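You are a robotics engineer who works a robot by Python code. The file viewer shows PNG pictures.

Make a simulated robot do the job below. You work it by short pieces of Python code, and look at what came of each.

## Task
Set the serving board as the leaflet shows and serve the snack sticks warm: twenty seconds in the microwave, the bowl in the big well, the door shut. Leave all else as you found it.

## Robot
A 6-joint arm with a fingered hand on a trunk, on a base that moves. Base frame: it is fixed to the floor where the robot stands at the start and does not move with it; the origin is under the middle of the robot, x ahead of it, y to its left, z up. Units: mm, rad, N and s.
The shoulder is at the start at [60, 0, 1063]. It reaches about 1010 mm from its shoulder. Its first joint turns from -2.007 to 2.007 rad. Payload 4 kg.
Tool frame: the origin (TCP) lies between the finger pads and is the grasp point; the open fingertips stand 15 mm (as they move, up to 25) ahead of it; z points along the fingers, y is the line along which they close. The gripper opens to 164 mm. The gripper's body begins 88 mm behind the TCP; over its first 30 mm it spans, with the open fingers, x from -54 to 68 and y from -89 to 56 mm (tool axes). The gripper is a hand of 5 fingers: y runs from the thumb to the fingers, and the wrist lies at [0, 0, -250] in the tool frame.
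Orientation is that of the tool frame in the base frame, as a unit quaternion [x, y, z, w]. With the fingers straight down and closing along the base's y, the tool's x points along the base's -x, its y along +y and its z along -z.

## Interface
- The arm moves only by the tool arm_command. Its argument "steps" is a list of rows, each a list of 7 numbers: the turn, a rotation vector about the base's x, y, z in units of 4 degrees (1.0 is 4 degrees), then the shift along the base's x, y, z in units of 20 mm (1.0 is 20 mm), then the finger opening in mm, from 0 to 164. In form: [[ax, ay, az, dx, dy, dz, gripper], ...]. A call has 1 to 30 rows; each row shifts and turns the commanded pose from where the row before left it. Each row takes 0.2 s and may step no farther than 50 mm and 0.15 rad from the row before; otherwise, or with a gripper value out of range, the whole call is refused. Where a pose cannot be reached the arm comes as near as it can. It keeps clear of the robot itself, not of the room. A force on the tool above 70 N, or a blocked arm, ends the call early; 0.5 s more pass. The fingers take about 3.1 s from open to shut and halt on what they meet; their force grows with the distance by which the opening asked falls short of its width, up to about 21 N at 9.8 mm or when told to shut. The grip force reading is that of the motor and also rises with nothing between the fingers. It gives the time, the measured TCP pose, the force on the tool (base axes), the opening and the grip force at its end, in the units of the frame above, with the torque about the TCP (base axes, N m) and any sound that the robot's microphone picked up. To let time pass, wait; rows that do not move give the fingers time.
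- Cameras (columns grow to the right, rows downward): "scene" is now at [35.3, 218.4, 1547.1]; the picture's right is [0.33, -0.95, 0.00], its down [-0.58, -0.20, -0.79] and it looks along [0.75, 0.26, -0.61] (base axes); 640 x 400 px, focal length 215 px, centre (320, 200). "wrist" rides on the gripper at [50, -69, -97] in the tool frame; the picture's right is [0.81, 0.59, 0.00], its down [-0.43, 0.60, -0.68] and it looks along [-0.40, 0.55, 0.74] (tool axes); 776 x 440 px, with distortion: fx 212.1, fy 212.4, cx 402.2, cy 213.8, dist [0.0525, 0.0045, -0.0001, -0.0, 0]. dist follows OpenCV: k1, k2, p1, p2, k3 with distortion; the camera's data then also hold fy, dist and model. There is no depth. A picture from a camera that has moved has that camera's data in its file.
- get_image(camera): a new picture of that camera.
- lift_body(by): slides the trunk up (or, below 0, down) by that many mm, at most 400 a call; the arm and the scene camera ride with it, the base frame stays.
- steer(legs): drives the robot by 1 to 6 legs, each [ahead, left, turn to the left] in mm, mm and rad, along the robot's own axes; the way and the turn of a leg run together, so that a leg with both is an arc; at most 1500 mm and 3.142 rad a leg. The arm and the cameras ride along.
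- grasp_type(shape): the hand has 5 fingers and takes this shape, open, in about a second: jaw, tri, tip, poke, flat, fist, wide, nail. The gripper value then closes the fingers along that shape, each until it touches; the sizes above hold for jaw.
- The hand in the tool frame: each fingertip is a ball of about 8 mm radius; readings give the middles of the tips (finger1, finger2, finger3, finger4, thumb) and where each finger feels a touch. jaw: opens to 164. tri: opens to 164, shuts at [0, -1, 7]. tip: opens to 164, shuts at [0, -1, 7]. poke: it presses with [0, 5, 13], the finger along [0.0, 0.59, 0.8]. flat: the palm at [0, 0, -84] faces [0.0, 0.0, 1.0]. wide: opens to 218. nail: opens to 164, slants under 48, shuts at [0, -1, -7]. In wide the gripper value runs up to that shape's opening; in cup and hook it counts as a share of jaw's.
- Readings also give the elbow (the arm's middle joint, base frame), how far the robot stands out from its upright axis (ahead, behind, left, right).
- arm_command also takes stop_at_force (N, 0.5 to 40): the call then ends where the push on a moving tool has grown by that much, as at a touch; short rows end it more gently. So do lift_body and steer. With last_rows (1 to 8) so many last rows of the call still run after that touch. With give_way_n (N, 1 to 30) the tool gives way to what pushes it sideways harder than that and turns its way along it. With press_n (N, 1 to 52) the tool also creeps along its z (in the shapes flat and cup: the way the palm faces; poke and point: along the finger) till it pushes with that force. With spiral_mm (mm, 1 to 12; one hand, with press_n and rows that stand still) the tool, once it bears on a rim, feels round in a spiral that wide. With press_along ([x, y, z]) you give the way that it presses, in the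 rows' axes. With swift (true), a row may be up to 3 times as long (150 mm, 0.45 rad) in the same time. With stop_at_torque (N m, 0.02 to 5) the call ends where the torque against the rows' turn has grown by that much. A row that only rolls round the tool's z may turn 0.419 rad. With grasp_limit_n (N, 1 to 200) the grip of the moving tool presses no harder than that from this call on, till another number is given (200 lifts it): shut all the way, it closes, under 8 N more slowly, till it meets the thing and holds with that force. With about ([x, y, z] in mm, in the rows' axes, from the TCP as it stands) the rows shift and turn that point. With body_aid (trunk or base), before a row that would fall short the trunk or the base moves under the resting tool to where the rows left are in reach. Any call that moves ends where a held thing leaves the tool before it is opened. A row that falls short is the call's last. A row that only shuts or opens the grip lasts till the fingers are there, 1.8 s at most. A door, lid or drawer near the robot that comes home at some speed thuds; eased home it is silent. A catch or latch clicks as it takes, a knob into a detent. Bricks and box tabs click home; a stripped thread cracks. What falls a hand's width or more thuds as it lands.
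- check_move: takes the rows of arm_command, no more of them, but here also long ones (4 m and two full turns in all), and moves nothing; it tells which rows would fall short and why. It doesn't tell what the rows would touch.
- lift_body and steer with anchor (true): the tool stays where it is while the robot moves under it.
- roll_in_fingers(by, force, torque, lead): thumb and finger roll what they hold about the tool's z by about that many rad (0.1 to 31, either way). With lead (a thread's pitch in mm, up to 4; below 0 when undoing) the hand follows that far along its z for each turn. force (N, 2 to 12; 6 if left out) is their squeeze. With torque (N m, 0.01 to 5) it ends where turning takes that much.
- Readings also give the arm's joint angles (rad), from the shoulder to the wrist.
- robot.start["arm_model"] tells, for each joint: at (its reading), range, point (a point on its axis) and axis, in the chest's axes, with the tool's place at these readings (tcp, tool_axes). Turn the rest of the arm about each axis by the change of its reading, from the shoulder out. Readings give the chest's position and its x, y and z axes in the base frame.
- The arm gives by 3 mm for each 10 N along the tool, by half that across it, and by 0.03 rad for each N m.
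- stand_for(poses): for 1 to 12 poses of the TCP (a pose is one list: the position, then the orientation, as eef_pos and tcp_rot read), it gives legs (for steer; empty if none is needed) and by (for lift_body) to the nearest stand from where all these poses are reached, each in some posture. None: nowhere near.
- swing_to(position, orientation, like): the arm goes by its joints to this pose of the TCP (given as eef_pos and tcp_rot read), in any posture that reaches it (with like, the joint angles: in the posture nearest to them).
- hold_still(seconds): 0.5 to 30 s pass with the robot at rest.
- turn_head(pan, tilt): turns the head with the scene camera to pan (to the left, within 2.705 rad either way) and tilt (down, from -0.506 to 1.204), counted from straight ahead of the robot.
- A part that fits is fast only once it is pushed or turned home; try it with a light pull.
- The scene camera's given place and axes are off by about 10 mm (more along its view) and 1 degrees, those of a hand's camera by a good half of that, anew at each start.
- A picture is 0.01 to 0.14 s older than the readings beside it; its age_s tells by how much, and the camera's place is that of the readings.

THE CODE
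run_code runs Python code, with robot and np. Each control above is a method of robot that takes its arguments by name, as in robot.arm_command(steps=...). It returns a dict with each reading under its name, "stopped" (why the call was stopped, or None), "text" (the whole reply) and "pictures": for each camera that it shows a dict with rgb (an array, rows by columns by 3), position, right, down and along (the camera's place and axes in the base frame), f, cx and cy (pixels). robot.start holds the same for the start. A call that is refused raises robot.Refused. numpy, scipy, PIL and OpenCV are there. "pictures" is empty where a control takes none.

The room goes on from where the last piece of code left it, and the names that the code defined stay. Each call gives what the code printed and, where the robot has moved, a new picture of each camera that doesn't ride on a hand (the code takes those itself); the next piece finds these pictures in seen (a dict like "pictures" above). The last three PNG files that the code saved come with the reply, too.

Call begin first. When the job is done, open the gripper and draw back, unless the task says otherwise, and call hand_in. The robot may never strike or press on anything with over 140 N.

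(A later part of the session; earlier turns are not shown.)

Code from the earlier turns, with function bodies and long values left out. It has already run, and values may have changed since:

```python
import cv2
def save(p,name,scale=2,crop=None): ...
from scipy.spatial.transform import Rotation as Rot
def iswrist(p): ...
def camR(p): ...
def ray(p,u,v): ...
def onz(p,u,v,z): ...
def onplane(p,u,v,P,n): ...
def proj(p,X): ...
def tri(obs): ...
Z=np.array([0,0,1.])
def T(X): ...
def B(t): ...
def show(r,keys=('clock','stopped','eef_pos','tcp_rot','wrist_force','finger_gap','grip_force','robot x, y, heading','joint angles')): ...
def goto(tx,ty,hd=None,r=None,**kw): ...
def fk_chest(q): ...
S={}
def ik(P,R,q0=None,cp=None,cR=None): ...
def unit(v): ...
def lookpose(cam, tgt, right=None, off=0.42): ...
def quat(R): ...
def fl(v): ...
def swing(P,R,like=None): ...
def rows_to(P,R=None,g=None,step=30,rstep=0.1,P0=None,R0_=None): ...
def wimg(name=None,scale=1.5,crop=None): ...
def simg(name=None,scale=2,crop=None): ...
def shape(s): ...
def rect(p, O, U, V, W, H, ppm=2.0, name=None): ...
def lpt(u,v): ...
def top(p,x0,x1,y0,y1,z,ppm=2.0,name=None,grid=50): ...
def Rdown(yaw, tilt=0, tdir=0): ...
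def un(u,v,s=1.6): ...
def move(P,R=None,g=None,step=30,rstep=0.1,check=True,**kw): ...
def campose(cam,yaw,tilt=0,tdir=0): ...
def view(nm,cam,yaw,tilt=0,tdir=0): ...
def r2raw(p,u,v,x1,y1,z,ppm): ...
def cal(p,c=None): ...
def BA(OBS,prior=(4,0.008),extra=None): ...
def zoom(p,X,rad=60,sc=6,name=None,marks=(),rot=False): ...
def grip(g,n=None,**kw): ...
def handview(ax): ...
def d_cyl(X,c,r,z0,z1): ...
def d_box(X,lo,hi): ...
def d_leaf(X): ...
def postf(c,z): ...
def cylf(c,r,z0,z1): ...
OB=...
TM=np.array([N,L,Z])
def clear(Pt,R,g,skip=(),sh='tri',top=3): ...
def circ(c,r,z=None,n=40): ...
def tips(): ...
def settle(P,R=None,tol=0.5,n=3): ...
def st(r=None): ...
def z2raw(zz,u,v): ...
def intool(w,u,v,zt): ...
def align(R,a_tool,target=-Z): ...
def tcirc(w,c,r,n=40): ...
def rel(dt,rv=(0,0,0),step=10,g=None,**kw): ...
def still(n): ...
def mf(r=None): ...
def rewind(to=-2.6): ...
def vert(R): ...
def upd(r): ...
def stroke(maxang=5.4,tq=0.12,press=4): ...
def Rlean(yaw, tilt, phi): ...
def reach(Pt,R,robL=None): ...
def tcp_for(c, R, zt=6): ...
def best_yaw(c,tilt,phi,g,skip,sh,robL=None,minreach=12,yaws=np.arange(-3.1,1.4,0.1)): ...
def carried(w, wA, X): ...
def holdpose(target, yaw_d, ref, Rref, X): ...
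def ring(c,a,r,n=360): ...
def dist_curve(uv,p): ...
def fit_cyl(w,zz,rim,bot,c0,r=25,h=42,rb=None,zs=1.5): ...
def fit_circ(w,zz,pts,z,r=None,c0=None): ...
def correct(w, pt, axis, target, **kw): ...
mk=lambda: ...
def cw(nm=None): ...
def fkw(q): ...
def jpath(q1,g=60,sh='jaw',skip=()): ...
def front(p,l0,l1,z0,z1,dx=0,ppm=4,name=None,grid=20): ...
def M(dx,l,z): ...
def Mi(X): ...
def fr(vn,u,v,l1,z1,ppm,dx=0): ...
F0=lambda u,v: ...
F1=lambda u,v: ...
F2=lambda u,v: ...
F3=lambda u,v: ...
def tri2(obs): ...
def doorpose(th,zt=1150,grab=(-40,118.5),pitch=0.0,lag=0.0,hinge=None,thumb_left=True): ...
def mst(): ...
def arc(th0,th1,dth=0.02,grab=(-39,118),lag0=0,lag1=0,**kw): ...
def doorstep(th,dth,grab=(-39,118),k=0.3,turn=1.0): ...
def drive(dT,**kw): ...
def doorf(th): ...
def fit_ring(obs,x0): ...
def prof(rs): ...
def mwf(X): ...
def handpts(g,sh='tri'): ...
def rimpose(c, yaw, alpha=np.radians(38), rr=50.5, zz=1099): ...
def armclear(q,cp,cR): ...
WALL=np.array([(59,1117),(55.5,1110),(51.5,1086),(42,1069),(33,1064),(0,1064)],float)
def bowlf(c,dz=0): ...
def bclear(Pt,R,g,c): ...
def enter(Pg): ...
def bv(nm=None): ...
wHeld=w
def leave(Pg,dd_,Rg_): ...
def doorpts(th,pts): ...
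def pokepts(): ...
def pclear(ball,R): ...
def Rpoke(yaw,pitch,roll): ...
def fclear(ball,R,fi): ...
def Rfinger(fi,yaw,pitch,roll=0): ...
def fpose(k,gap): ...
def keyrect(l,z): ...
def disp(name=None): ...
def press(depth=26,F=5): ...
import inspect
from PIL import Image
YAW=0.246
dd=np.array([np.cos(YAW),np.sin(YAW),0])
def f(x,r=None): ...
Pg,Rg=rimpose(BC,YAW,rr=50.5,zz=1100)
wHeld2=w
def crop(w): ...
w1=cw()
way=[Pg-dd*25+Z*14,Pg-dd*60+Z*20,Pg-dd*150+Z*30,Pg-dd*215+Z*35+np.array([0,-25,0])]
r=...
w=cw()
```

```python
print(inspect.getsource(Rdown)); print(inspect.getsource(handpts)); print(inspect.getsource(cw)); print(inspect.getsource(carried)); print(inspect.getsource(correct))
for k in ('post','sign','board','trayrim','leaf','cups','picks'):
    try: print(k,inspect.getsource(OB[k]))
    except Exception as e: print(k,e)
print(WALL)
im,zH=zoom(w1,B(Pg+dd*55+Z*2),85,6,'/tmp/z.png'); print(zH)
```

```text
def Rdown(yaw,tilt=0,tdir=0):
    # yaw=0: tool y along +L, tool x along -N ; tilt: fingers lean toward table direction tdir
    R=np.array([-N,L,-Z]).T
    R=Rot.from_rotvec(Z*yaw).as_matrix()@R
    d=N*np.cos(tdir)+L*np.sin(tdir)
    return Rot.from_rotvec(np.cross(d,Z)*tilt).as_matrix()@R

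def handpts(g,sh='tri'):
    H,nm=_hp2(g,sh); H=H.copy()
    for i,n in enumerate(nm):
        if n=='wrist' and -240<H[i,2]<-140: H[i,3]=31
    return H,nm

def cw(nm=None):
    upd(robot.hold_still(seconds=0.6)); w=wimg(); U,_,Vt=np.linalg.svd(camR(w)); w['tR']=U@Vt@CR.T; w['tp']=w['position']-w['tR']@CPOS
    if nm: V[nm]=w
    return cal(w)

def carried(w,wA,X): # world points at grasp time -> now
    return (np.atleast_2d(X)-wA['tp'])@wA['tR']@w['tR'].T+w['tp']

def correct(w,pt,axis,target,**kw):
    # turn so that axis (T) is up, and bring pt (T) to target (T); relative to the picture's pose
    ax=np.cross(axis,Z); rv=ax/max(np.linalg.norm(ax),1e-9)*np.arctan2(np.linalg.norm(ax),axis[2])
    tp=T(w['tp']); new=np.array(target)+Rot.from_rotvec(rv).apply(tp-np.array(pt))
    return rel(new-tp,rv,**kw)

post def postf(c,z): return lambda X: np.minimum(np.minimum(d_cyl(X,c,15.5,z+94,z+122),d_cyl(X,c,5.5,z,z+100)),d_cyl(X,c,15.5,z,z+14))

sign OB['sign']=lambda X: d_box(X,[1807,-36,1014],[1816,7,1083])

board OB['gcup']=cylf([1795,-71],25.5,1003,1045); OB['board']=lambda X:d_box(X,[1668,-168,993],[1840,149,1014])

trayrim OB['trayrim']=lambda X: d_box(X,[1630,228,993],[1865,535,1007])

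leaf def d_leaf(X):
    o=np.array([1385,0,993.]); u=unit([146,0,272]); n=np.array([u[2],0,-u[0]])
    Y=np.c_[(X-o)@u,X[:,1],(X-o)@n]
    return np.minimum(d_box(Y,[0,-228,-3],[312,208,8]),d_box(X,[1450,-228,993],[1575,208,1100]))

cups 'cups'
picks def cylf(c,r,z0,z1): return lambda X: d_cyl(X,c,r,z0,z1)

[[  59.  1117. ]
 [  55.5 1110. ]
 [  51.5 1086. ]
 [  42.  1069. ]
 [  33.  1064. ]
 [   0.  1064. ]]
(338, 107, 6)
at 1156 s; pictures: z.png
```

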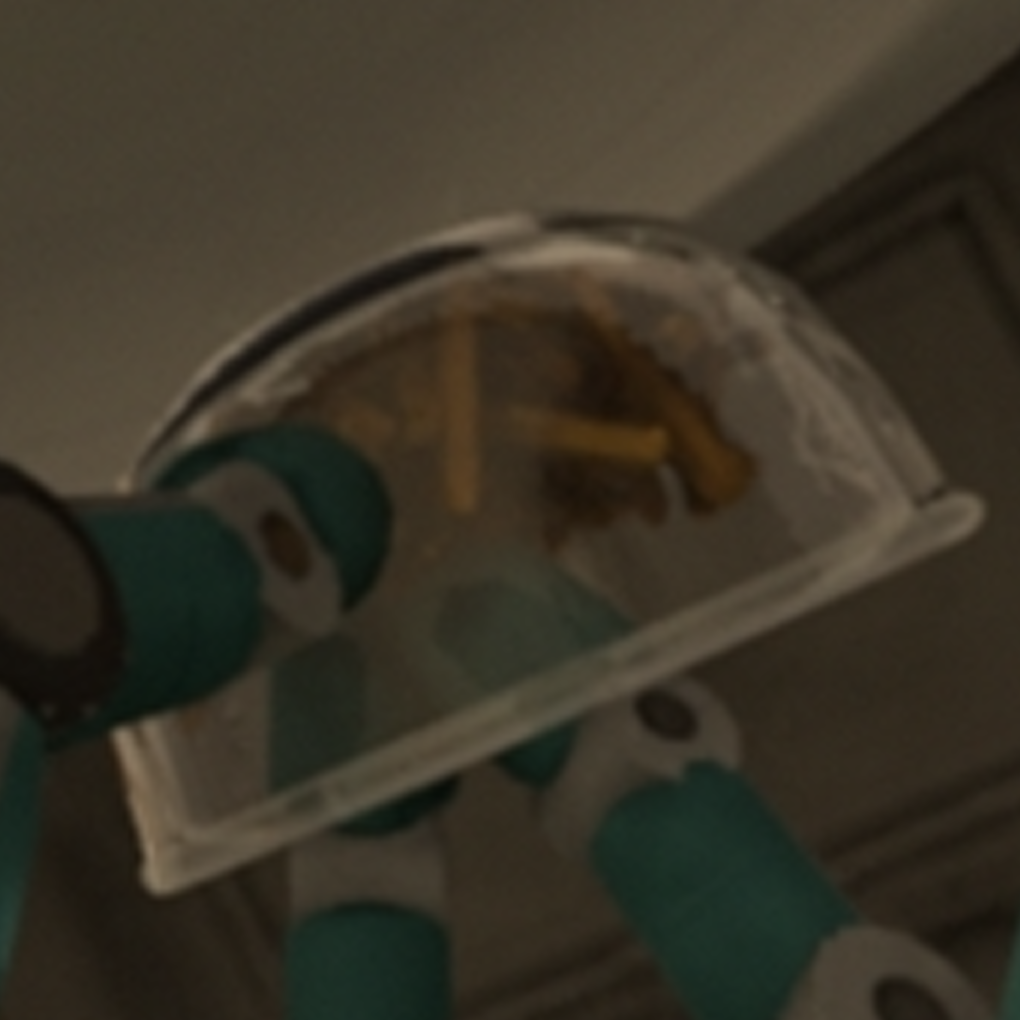

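```python
def bowl_in_tool(w,zz,pa,pb,r=61):
    o,da=ray(w,*z2raw(zz,*pa)); _,db=ray(w,*z2raw(zz,*pb)); da=unit(da); db=unit(db)
    n=unit(np.cross(da,db)); n*=np.sign(n[2]); h=np.arccos(da@db)/2
    c=o+unit(da+db)*r/np.sin(h)
    return w['tR'].T@(c-w['tp']), w['tR'].T@n
cT,nT=bowl_in_tool(w1,zH,(146,884),(985,505))
print(cT,nT)
n=T(Rg@nT); c=T(Rg@cT); lat=np.cross(Z,dd)
print('axis along dd, lat',np.degrees(n@dd),np.degrees(n@lat),'rim centre',c@dd,c@lat,c[2])
HB=56.5
bT=cT-nT*HB
b=T(Rg@bT); print('base',b@dd,b@lat,b[2])
# near wall at the pinch height
pin=np.array([0,-2,6.]); v=pin-cT; print('pinch depth',v@nT,'radius',np.linalg.norm(v-nT*(v@nT)))
def levelR(yaw):
    R=Rdown(-np.pi/2+yaw,np.pi/2-np.radians(38),yaw); n=R@nT; ax=np.cross(n,Z)
    return Rot.from_rotvec(unit(ax)*np.arcsin(np.linalg.norm(ax))).as_matrix()@R
WELL=np.array([1754,72,1003.5])
print(OB.keys())
cRs=S['cR']
for robL in (130,172):
  for yd in (-45,-55,-65,-75,-85):
    R=levelR(np.radians(yd)); Pt=WELL-T(R@bT)
    cp=B([1036,robL,1459])
    q,e=ik(B(Pt),R,[0.1,0.9,0,1.3,1.2,1.0,-1.0],cp,cRs)
    print(robL,yd,Pt.round(),q.round(2),round(e,1),armclear(q,cp,cRs),clear(Pt,R,6,skip=('door',)),clear(Pt,R,44,top=2))
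```

```text
[-4.946 46.688 29.59 ] [-0.022  0.728 -0.685]
axis along dd, lat -5.264446282789332 -1.2535430619819288 rim centre 52.0609024056276 -4.946427461344791 18.573367229272105
base 57.252230938118956 -3.710294824632735 -37.67405123746462
pinch depth -19.382818381446704 radius 50.7519153814419
dict_keys(['table', 'wall', 'mw', 'leaf', 'board', 'post', 'gcup', 'trayrim', 'rcup', 'picks', 'sign', 'turn', 'door'])
130 -45 [1719.  113. 1046.] [-0.22  1.11  0.    1.68  1.4  -0.69 -0.53] 0.0 [(-13.6, 'leaf'), (154.8, 'mw')] [(11.4, 'board', 't0'), (11.9, 'trayrim', 'f1'), (15.4, 'table', 'f1g')] [(-2.4, 'board', 't0'), (11.9, 'trayrim', 'f1')]
130 -55 [1727.  119. 1046.] [-0.25  1.16  0.    1.54  1.69 -0.76 -0.66] 0.0 [(16.3, 'leaf'), (134.7, 'mw')] [(11.4, 'board', 't0'), (15.4, 'table', 'f1g'), (16.1, 'trayrim', 'f1')] [(-2.4, 'board', 't0'), (15.4, 'table', 'f1g')]
130 -65 [1736.  122. 1046.] [-0.26  1.22  0.    1.37  1.93 -0.88 -0.77] 0.0 [(40.0, 'leaf'), (125.7, 'mw')] [(11.4, 'board', 't0'), (15.4, 'table', 'f1g'), (24.5, 'trayrim', 'f1')] [(-2.4, 'board', 't0'), (15.4, 'table', 'f1g')]
130 -75 [1745.  125. 1046.] [-0.27  1.31  0.    1.17  2.12 -1.02 -0.84] 0.0 [(54.5, 'leaf'), (124.5, 'mw')] [(5.9, 'board', 'f1g'), (15.4, 'table', 'f1g'), (27.6, 'trayrim', 'cam')] [(-2.4, 'board', 't0'), (15.4, 'table', 'f1g')]
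130 -85 [1754.  126. 1046.] [-0.26  1.42  0.    0.92  2.26 -1.18 -0.89] 0.0 [(56.9, 'leaf'), (130.3, 'mw')] [(-3.6, 'board', 'f1g'), (15.4, 'table', 'f1g'), (27.6, 'trayrim', 'cam')] [(-3.6, 'board', 'f1g'), (15.4, 'table', 'f1g')]
172 -45 [1719.  113. 1046.] [-0.13  1.1   0.    1.7   1.29 -0.66 -0.49] 0.0 [(-11.4, 'leaf'), (154.8, 'mw')] [(11.4, 'board', 't0'), (11.9, 'trayrim', 'f1'), (15.4, 'table', 'f1g')] [(-2.4, 'board', 't0'), (11.9, 'trayrim', 'f1')]
172 -55 [1727.  119. 1046.] [-0.17  1.14  0.    1.57  1.6  -0.73 -0.63] 0.0 [(20.0, 'leaf'), (134.3, 'mw')] [(11.4, 'board', 't0'), (15.4, 'table', 'f1g'), (16.1, 'trayrim', 'f1')] [(-2.4, 'board', 't0'), (15.4, 'table', 'f1g')]
172 -65 [1736.  122. 1046.] [-0.19  1.21  0.    1.41  1.86 -0.83 -0.75] 0.0 [(45.3, 'leaf'), (123.2, 'mw')] [(11.4, 'board', 't0'), (15.4, 'table', 'f1g'), (24.5, 'trayrim', 'f1')] [(-2.4, 'board', 't0'), (15.4, 'table', 'f1g')]
172 -75 [1745.  125. 1046.] [-0.2   1.29  0.    1.22  2.06 -0.97 -0.83] 0.0 [(61.7, 'leaf'), (120.6, 'mw')] [(5.9, 'board', 'f1g'), (15.4, 'table', 'f1g'), (27.6, 'trayrim', 'cam')] [(-2.4, 'board', 't0'), (15.4, 'table', 'f1g')]
172 -85 [1754.  126. 1046.] [-0.2   1.39  0.    0.99  2.22 -1.13 -0.89] 0.0 [(66.6, 'leaf'), (125.1, 'mw')] [(-3.6, 'board', 'f1g'), (15.4, 'table', 'f1g'), (27.6, 'trayrim', 'cam')] [(-3.6, 'board', 'f1g'), (15.4, 'table', 'f1g')]
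at 1156 s; pictures: none, as the robot has not moved
```

```python
def pathcheck(P1t,R1,n=8,cp=None,q=None,P0t=None,R0=None,g=6,verbose=True):
    P0t=T(S['p']) if P0t is None else np.array(P0t,float); R0=S['R'] if R0 is None else R0
    cp=S['cp'] if cp is None else cp; q=S['q'] if q is None else q
    rv=Rot.from_matrix(R1@R0.T).as_rotvec()
    for t in np.linspace(0,1,n+1)[1:]:
        Pt=P0t*(1-t)+np.array(P1t,float)*t; R=Rot.from_rotvec(rv*t).as_matrix()@R0
        q,e=ik(B(Pt),R,q,cp,S['cR'])
        Xb=np.vstack([T(ring(B(Pt)+R@(cT-nT*h),R@nT,r_,24)) if False else ring(B(Pt)+R@(cT-nT*h),R@nT,r_,24)@TM.T for h,r_ in ((0,62),(32,53),(50,43),(56.5,33))])
        bc=min((round(float(f(Xb).min()),1),k) for k,f in OB.items())
        if verbose: print(Pt.round(),q.round(2),round(e,1),armclear(q,cp,S['cR'])[0],clear(Pt,R,g,top=1)[0],'bowl',bc)
    return q
R1=levelR(YAW)
q=pathcheck([1040,570,1160],R1,4)
YP=np.radians(-68); RP=levelR(YP)
q=pathcheck([1040,400,1160],RP,8,q=q,P0t=[1040,570,1160],R0=R1)
for dz in (100,200,280):
    cp=S['cp']+Z*dz; q,e=ik(B([1040,400,1160]),RP,q,cp,S['cR']); print(dz,q.round(2),e)
```

```text
[1104.  643. 1144.] [-0.32  0.06  0.    1.73 -0.14  0.48  0.18] 0.0 (85.5, 'door') (67.9, 'door', 'f1') bowl (50.4, 'mw')
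[1083.  619. 1149.] [-0.29 -0.01  0.    1.78 -0.09  0.51  0.1 ] 0.0 (104.1, 'door') (77.5, 'door', 'f1') bowl (52.0, 'mw')
[1061.  594. 1154.] [-0.25 -0.08  0.    1.83 -0.03  0.55  0.03] 0.0 (125.9, 'door') (87.1, 'door', 'f1') bowl (48.3, 'mw')
[1040.  570. 1160.] [-0.21 -0.15  0.    1.87  0.02  0.6  -0.05] 0.0 (149.8, 'door') (96.7, 'door', 'f1') bowl (53.5, 'mw')
[1040.  549. 1160.] [-0.24 -0.15  0.    1.88 -0.25  0.62  0.31] 0.0 (139.4, 'door') (112.4, 'door', 'cam') bowl (44.1, 'mw')
[1040.  528. 1160.] [-0.26 -0.14  0.    1.87 -0.46  0.69  0.62] 0.0 (128.4, 'door') (114.1, 'door', 'cam') bowl (43.7, 'mw')
[1040.  506. 1160.] [-0.28 -0.11  0.    1.84 -0.62  0.8   0.87] 0.0 (117.9, 'door') (117.9, 'door', 'wrist') bowl (47.8, 'mw')
[1040.  485. 1160.] [-0.29 -0.07  0.    1.8  -0.71  0.91  1.07] 0.0 (109.5, 'door') (109.5, 'door', 'wrist') bowl (53.5, 'mw')
[1040.  464. 1160.] [-0.29 -0.02  0.    1.74 -0.77  1.04  1.22] 0.0 (105.5, 'door') (105.5, 'door', 'wrist') bowl (61.1, 'mw')
[1040.  442. 1160.] [-0.28  0.05  0.    1.67 -0.81  1.16  1.35] 0.0 (108.2, 'door') (87.6, 'mw', 'f1') bowl (72.3, 'mw')
[1040.  421. 1160.] [-0.27  0.12  0.    1.59 -0.82  1.28  1.45] 0.0 (117.2, 'door') (71.8, 'mw', 'f1') bowl (89.1, 'mw')
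[1040.  400. 1160.] [-0.24  0.19  0.    1.5  -0.82  1.4   1.55] 0.0 (129.7, 'door') (59.4, 'mw', 'f1') bowl (108.5, 'mw')
100 [-0.24  0.23  0.    1.69 -0.87  1.25  1.73] 1.6790012810903736e-13
200 [-0.24  0.33  0.    1.82 -0.94  1.11  1.92] 4.125251542200718e-13
280 [-0.24  0.46  0.    1.87 -1.02  1.01  2.09] 3.169285821461028e-13
at 1156 s; pictures: none, as the robot has not moved
```

```python
r=move(B([1040,570,1160]),R1,step=12,rstep=0.03); mst()
r=move(B([1040,400,1160]),RP,step=10,rstep=0.06); mst()
w=cw(); save(w,'/tmp/w.png',1.5)
Image.fromarray(np.hstack([crop(w1),crop(w)])).save('/tmp/z.png')
print(S['q'].round(2),S['r']['mean force'],S['r']['trunk travel left (down, up)'])
```

```text
M [-172.5  141.5 1161.1] F [ 0.5  0.5 -2. ] tq [-0.04, 0.13, -0.02] gap 6.5 11.3 [None, None, [-2.5, 4.5, 2.5], None, [-1.1, -7.6, 9.4]] None
M [-181.5  -31.2 1160.6] F [ 0.7  0.2 -1.6] tq [0.09, 0.06, 0.01] gap 6.5 11.0 [None, None, [-3.6, 3.9, 2.3], None, [-1.3, -7.3, 8.8]] None
[-0.23  0.18  0.    1.51 -0.83  1.39  1.55] [0.14, -0.03, -2.39] [-530.0, 460.0]
at 1165 s; pictures: scene, w.png, z.png
```

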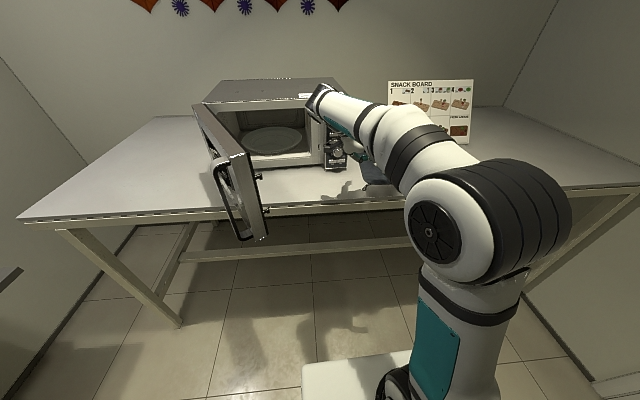

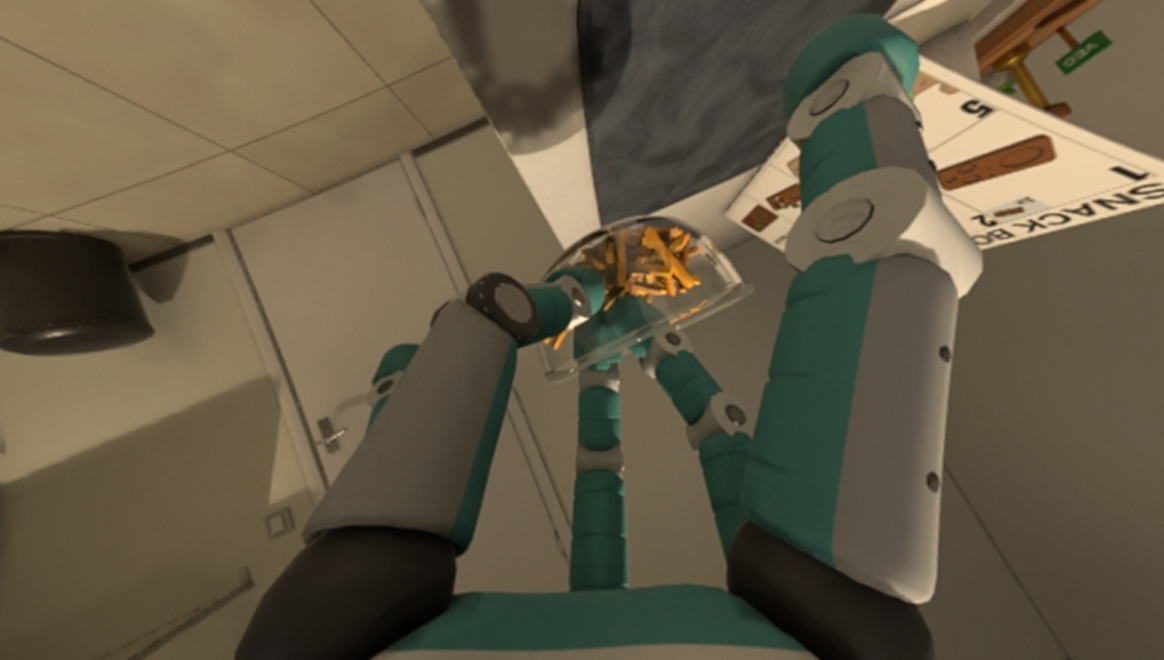

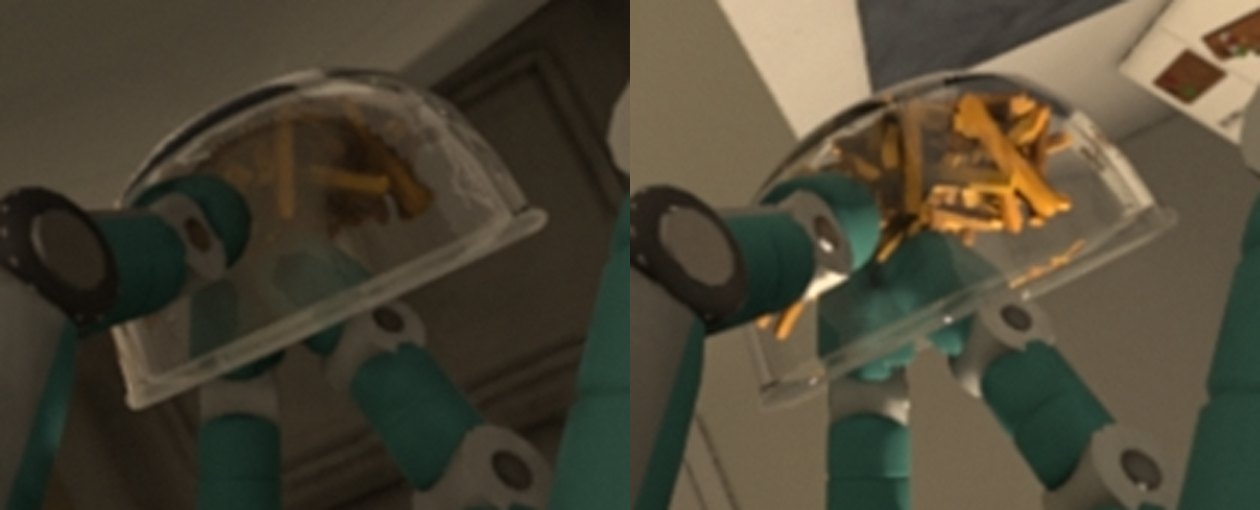

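```python
r=upd(robot.lift_body(by=210.)); mst()
up=S['r']['trunk travel left (down, up)'][1]
r=upd(robot.lift_body(by=float(up-3),anchor=True)); mst(); print(S['cp'],T(S['p']),S['q'].round(2), np.degrees(T(S['R']@nT)[:2]))
w=cw()
Image.fromarray(np.hstack([crop(w1),crop(w)])).save('/tmp/z.png')
```

```text
M [-181.3  -30.2 1370.8] F [-0.9 -0.5 -2. ] tq [0.15, 0.06, 0.03] gap 6.5 11.1 [None, None, [-3.3, 4.2, 3.1], None, [-1.0, -6.8, 8.9]] None
M [-181.2  -30.  1370.3] F [ 0.6 -0.5 -1.9] tq [0.06, 0.06, 0.0] gap 6.5 11.2 [None, None, [-2.9, 4.0, 3.1], None, [-0.6, -7.3, 8.6]] None
[ 268.5  551.1 1458.9] [1040.34   398.694 1370.3  ] [-0.23  0.39  0.    1.87 -1.    1.04  2.03] [-0.037  0.209]
at 1173 s; pictures: scene, z.png
```

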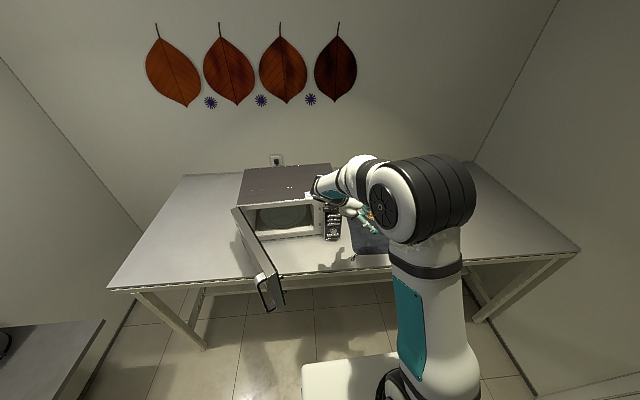

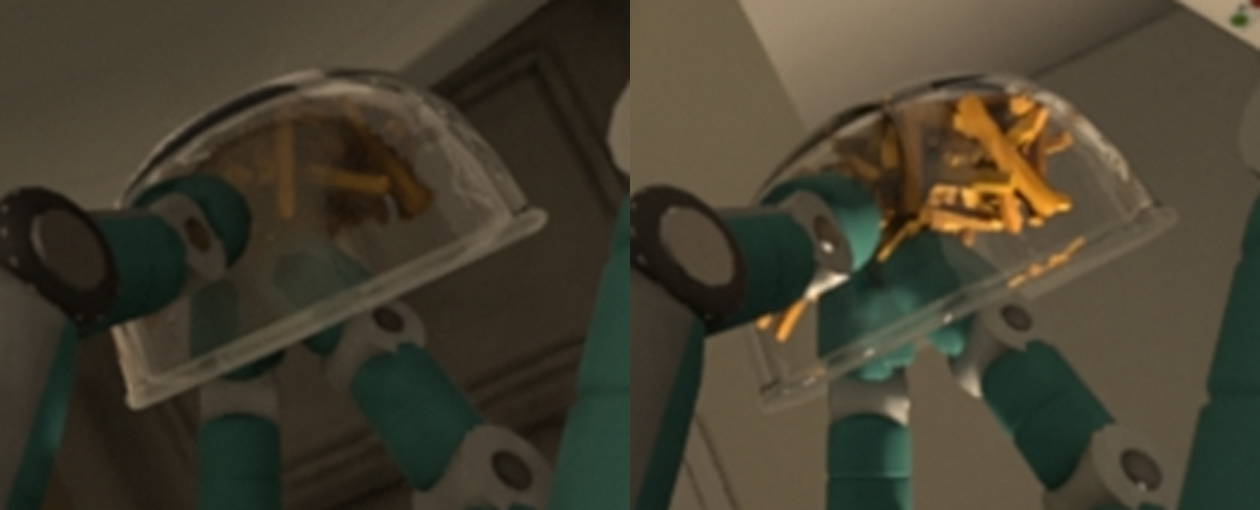

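```python
r=upd(goto(640,172)); mst(); print(T(S['p']),S['r']['robot x, y, heading'],r['stopped'])
w=cw(); a=crop(w)
if not r['stopped'] and abs(S['r']['mean force'][2]+2.2)<0.8:
    r=upd(goto(1020,172)); mst(); print(T(S['p']),S['r']['robot x, y, heading'],T([*S['r']['robot x, y, heading'][:2],0]),r['stopped'])
    w=cw(); save(w,'/tmp/w.png',1.5)
Image.fromarray(np.hstack([a,crop(w)])).save('/tmp/z.png')
```

```text
M [  26.8 -323.  1370.9] F [-0.8 -0.  -2.1] tq [0.05, 0.03, 0.02] gap 6.5 11.0 [None, None, [-2.3, 4.0, 3.2], None, [-0.8, -6.7, 8.5]] None
[1261.634  115.574 1370.9  ] [560.0, 354.0, 0.307] None
M [ 409.5 -342.7 1370.3] F [ 0.7 -0.1 -1.9] tq [0.09, 0.06, -0.05] gap 6.2 11.0 [None, None, [-2.9, 3.2, 3.0], None, [-1.2, -7.7, 8.4]] None
[1644.801  113.517 1370.3  ] [926.7, 468.6, 0.3] [1024.647  168.691    0.   ] None
at 1181 s; pictures: scene, w.png, z.png
```

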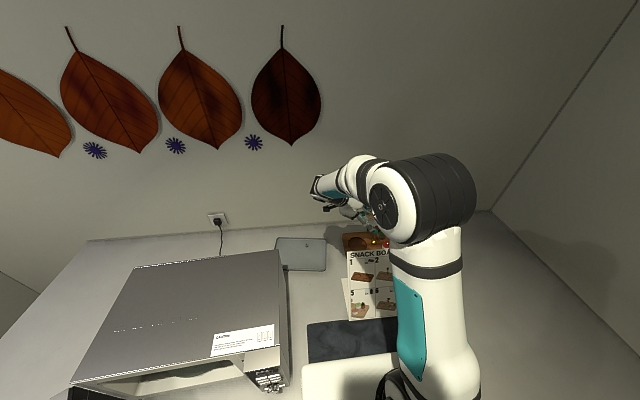

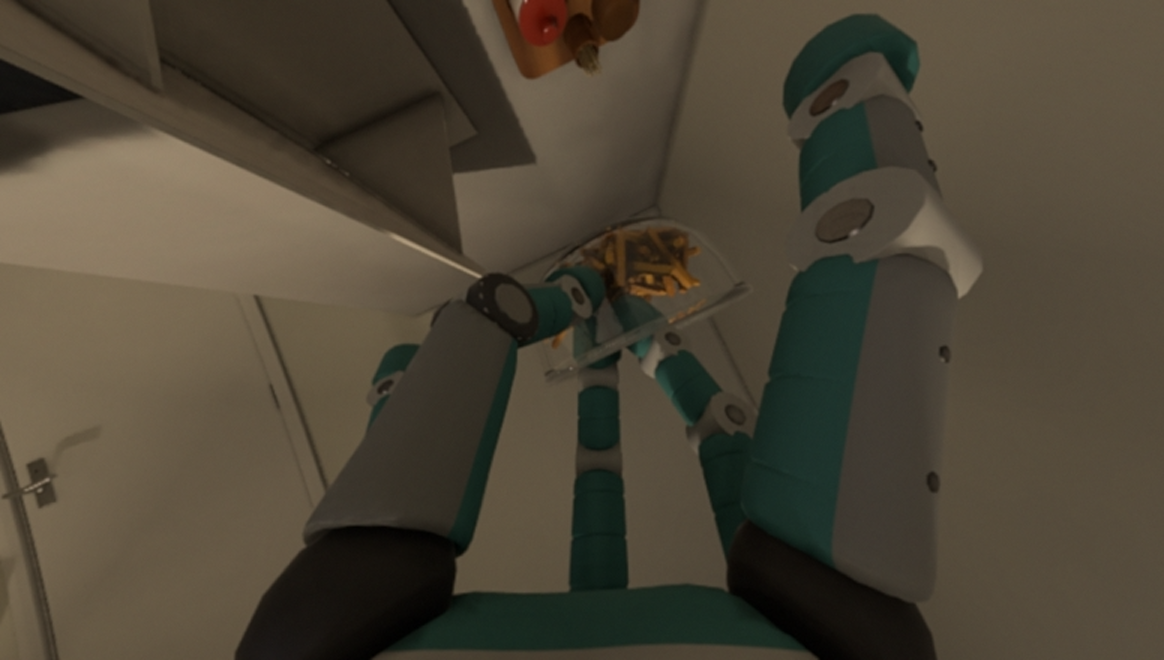

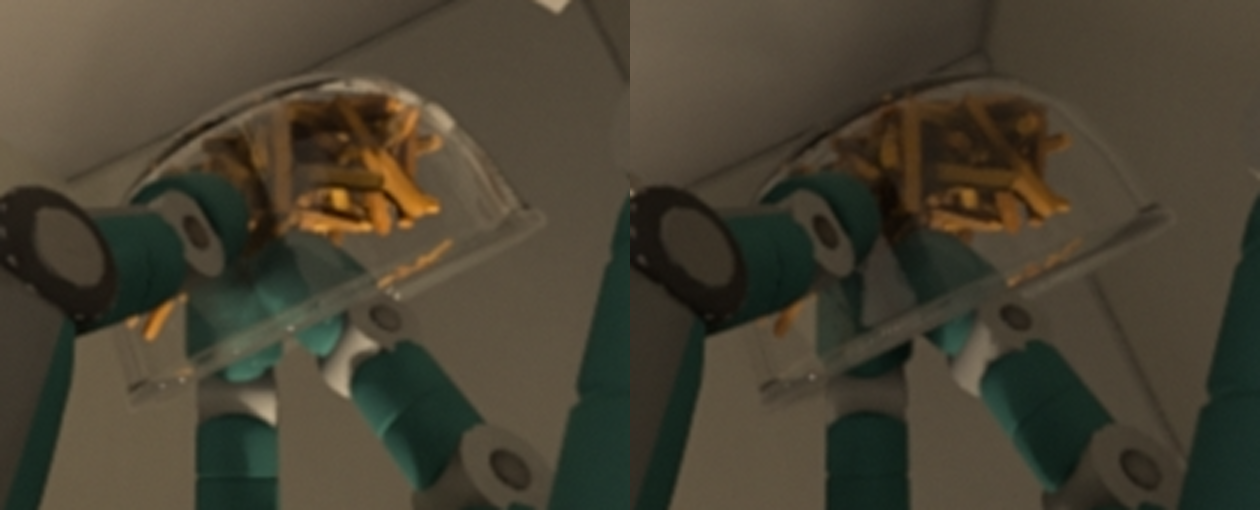

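```python
PW=WELL-T(RP@bT); print(PW)
A1=PW+np.array([0,25,300]); A2=PW+np.array([0,25,80])
q=pathcheck(A1,RP,2); q=pathcheck(A2,RP,4,q=q,P0t=A1,R0=RP); q=pathcheck(PW+Z*30,RP,2,q=q,P0t=A2,R0=RP); q=pathcheck(PW,RP,2,q=q,P0t=PW+Z*30,R0=RP)
r=move(B(A1),RP,step=15); r=move(B(A2),RP,step=15); st()
w=cw(); save(w,'/tmp/w.png',1.5)
wellring=[ring(B([1754,72,1013.5]),Z,51,90)]
zoom(w,B([1754,72,1030]),110,4,'/tmp/z.png',marks=wellring)
```

```text
[1738.196  123.373 1046.185]
[1691.  131. 1358.] [-0.24  0.53  0.    1.69 -0.98  1.06  1.99] 0.0 (237.3, 'mw') (74.3, 'leaf', 'f4') bowl (137.1, 'leaf')
[1738.  148. 1346.] [-0.25  0.67  0.    1.49 -0.95  1.1   1.93] 0.0 (206.5, 'wall') (95.3, 'leaf', 'f4') bowl (119.0, 'wall')
[1738.  148. 1291.] [-0.25  0.76  0.    1.5  -0.99  1.05  2.02] 0.0 (187.8, 'mw') (73.8, 'leaf', 'f4') bowl (119.0, 'wall')
[1738.  148. 1236.] [-0.25  0.85  0.    1.49 -1.03  1.    2.11] 0.0 (150.8, 'mw') (85.0, 'leaf', 'f4') bowl (84.0, 'post')
[1738.  148. 1181.] [-0.25  0.96  0.    1.46 -1.08  0.96  2.18] 0.0 (123.2, 'mw') (69.5, 'leaf', 'f4') bowl (52.4, 'post')
[1738.  148. 1126.] [-0.25  1.07  0.    1.4  -1.11  0.94  2.25] 0.0 (101.1, 'leaf') (38.7, 'leaf', 'f4') bowl (36.7, 'post')
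[1738.  136. 1101.] [-0.23  1.12  0.    1.38 -1.15  0.91  2.28] 0.0 (81.2, 'leaf') (37.9, 'leaf', 'f4') bowl (24.0, 'post')
[1738.  123. 1076.] [-0.21  1.18  0.    1.36 -1.18  0.89  2.31] 0.0 (63.2, 'leaf') (32.7, 'board', 'f1g') bowl (19.5, 'board')
[1738.  123. 1061.] [-0.21  1.21  0.    1.33 -1.19  0.89  2.32] 0.0 (55.1, 'leaf') (21.0, 'board', 'f1g') bowl (4.5, 'board')
[1738.  123. 1046.] [-0.21  1.25  0.    1.31 -1.2   0.88  2.33] 0.0 (48.0, 'leaf') (11.2, 'board', 'f4g') bowl (-10.5, 'board')
T [1736.1  145.7 1127.6] F [-0.   0.2 -1.7] tq [0.1, 0.1, -0.02] gap 6.1 gf 10.6 stop None {'touch': [None, None, [-3.7, 3.5, 3.0], None, [-1.2, -7.2, 9.3]]}
at 1187 s; pictures: scene, w.png, z.png
```

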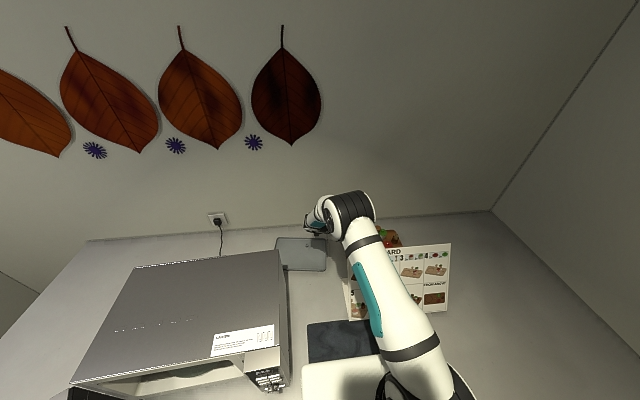

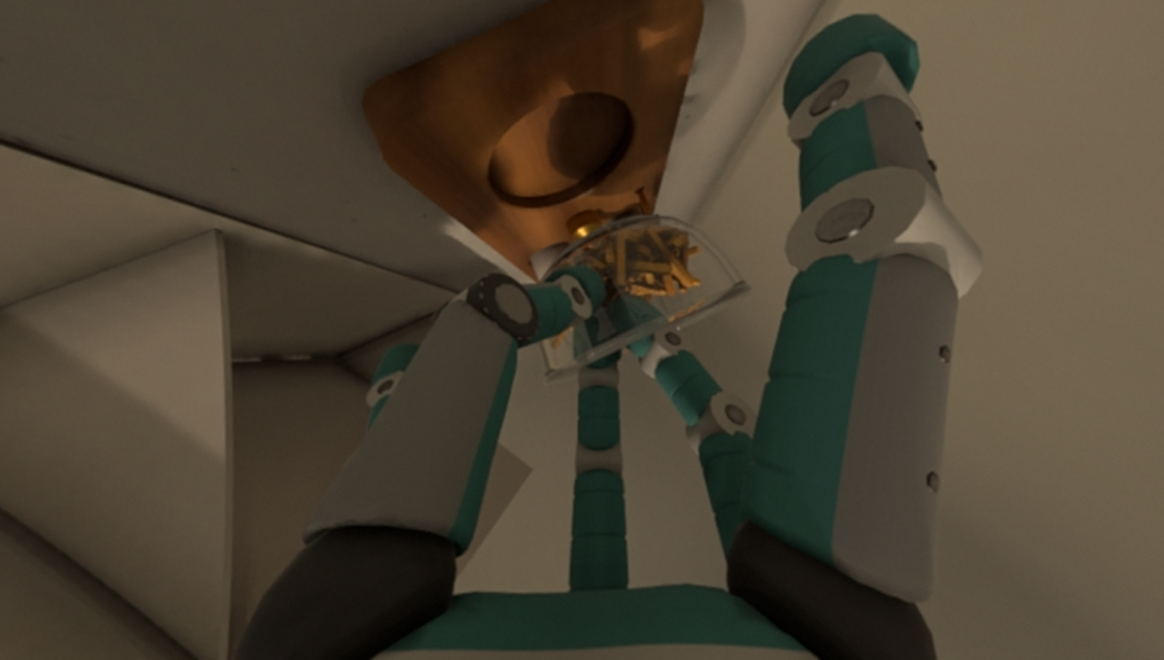

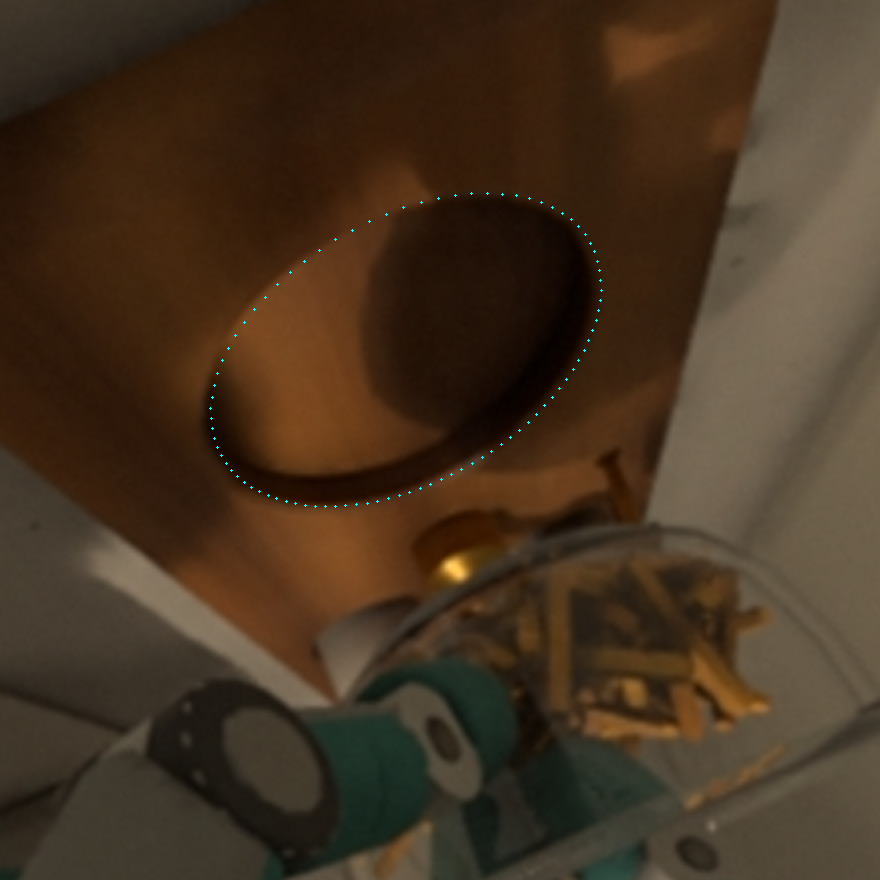

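```python
r=move(B(PW+np.array([0,8,40])),RP,step=8,stop_at_force=3); st()
r=move(B(PW+Z*18),RP,step=5,stop_at_force=3); st()
w=cw(); save(w,'/tmp/w.png',1.5)
def bowlrings(w): return [ring(w['tp']+w['tR']@(cT-nT*h),w['tR']@nT,r_,50) for h,r_ in ((0,61),(32,53),(50,43))]
im,zz=zoom(w,w['tp']+w['tR']@(cT-nT*40),95,5,'/tmp/z.png',marks=wellring+bowlrings(w))
print(T(w['tp']+w['tR']@bT),np.degrees(T(w['tR']@nT)[:2]),S['r']['mean force'])
```

```text
T [1738.6  132.7 1084.4] F [ 0.1 -0.1 -2.5] tq [0.08, 0.03, -0.03] gap 6.1 gf 11.1 stop None {'touch': [None, None, [-2.7, 3.4, 3.1], None, [-0.9, -6.2, 9.1]]}
T [1738.1  122.  1064.3] F [ 0.3 -0.1 -3. ] tq [0.17, 0.05, 0.01] gap 6.1 gf 11.6 stop None {'touch': [None, None, [-3.3, 2.7, 3.3], None, [-1.1, -6.8, 8.7]]}
[1752.361   71.191 1021.438] [-0.032 -0.311] [-0.03, -0.01, -2.37]
at 1191 s; pictures: scene, w.png, z.png
```

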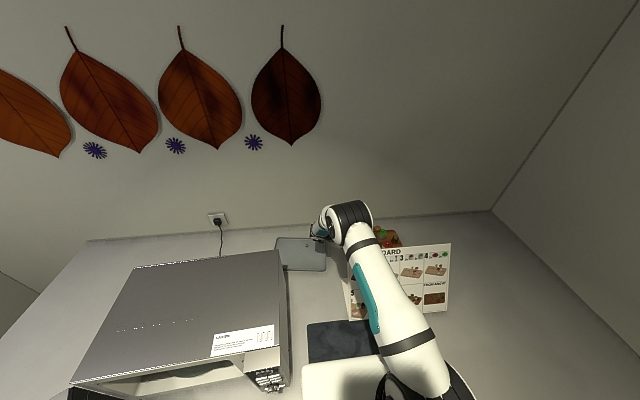

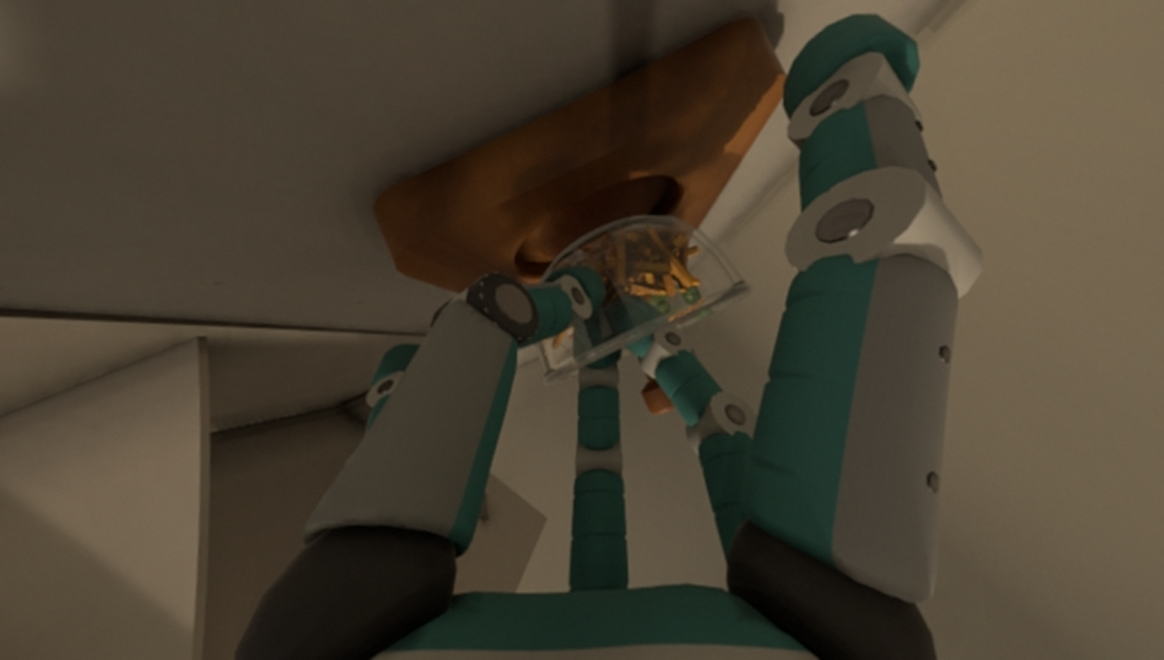

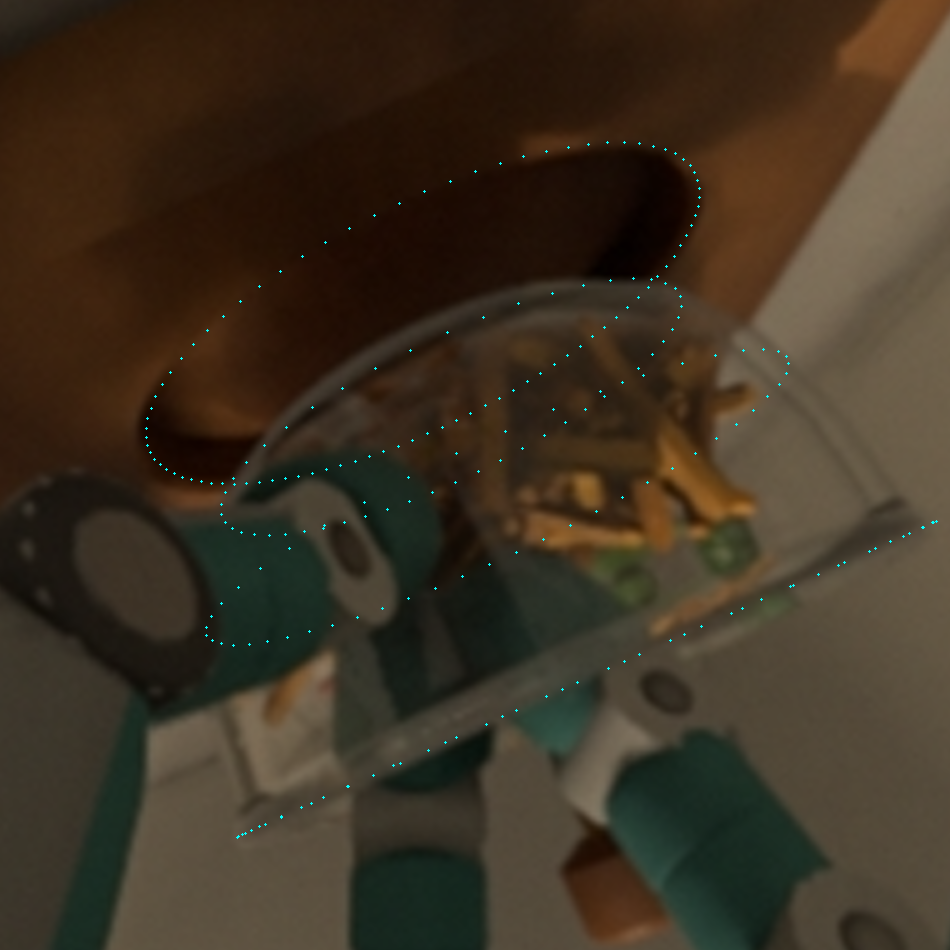

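```python
def dstep(dz,n=2):
    r=upd(robot.arm_command(steps=[[0,0,0,0,0,float(dz/20/n),S['g']]]*n+still(4)))
    f=T(r['mean force']); print(T(S['p']).round(1),f.round(2),r['ft_torque'],r['finger_gap'],r.get('touch'))
    return f
for dz in (-6,-5,-3,-2,-1.5,-1.5,-1.5,-1.5,-1.5):
    f=dstep(dz)
    if f[2]>-0.5 or np.hypot(f[0],f[1])>2: break
w=cw(); save(w,'/tmp/w.png',1.5)
im,zz=zoom(w,w['tp']+w['tR']@(cT-nT*40),95,5,'/tmp/z.png',marks=wellring+bowlrings(w))
print(T(w['tp']+w['tR']@bT),S['r']['mean force'])
```

```text
[1739.1  123.4 1058.5] [ 0.19 -0.1  -2.  ] [0.09, 0.03, 0.03] 6.1 [None, None, [-3.4, 3.3, 2.7], None, [-1.4, -6.1, 9.0]]
[1737.2  123.1 1053.5] [ 0.32  0.01 -2.36] [0.08, 0.05, 0.02] 6.1 [None, None, [-3.4, 3.7, 3.4], None, [-0.4, -7.5, 8.8]]
[1737.5  122.5 1050.9] [ 0.    0.24 -2.31] [0.1, 0.08, -0.01] 6.1 [None, None, [-4.0, 2.9, 3.3], None, [-1.3, -6.7, 8.6]]
[1735.9  124.5 1049.8] [ 0.01 -0.06 -2.18] [0.11, 0.12, -0.03] 6.1 [None, None, [-3.3, 2.7, 2.9], None, [-0.9, -6.9, 9.4]]
[1737.1  123.4 1046.6] [-0.12  0.23 -2.  ] [0.12, 0.07, 0.0] 6.1 [None, None, [-2.9, 3.4, 3.0], None, [-0.4, -6.9, 9.1]]
[1737.7  123.3 1046.1] [-0.24  0.76 -0.23] [0.07, 0.07, -0.01] 6.1 [None, None, [-2.7, 2.8, 3.4], None, [-1.3, -7.5, 8.5]]
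[1752.632   71.053 1003.601] [-0.18, 0.5, 0.51]
at 1200 s; pictures: scene, w.png, z.png
```

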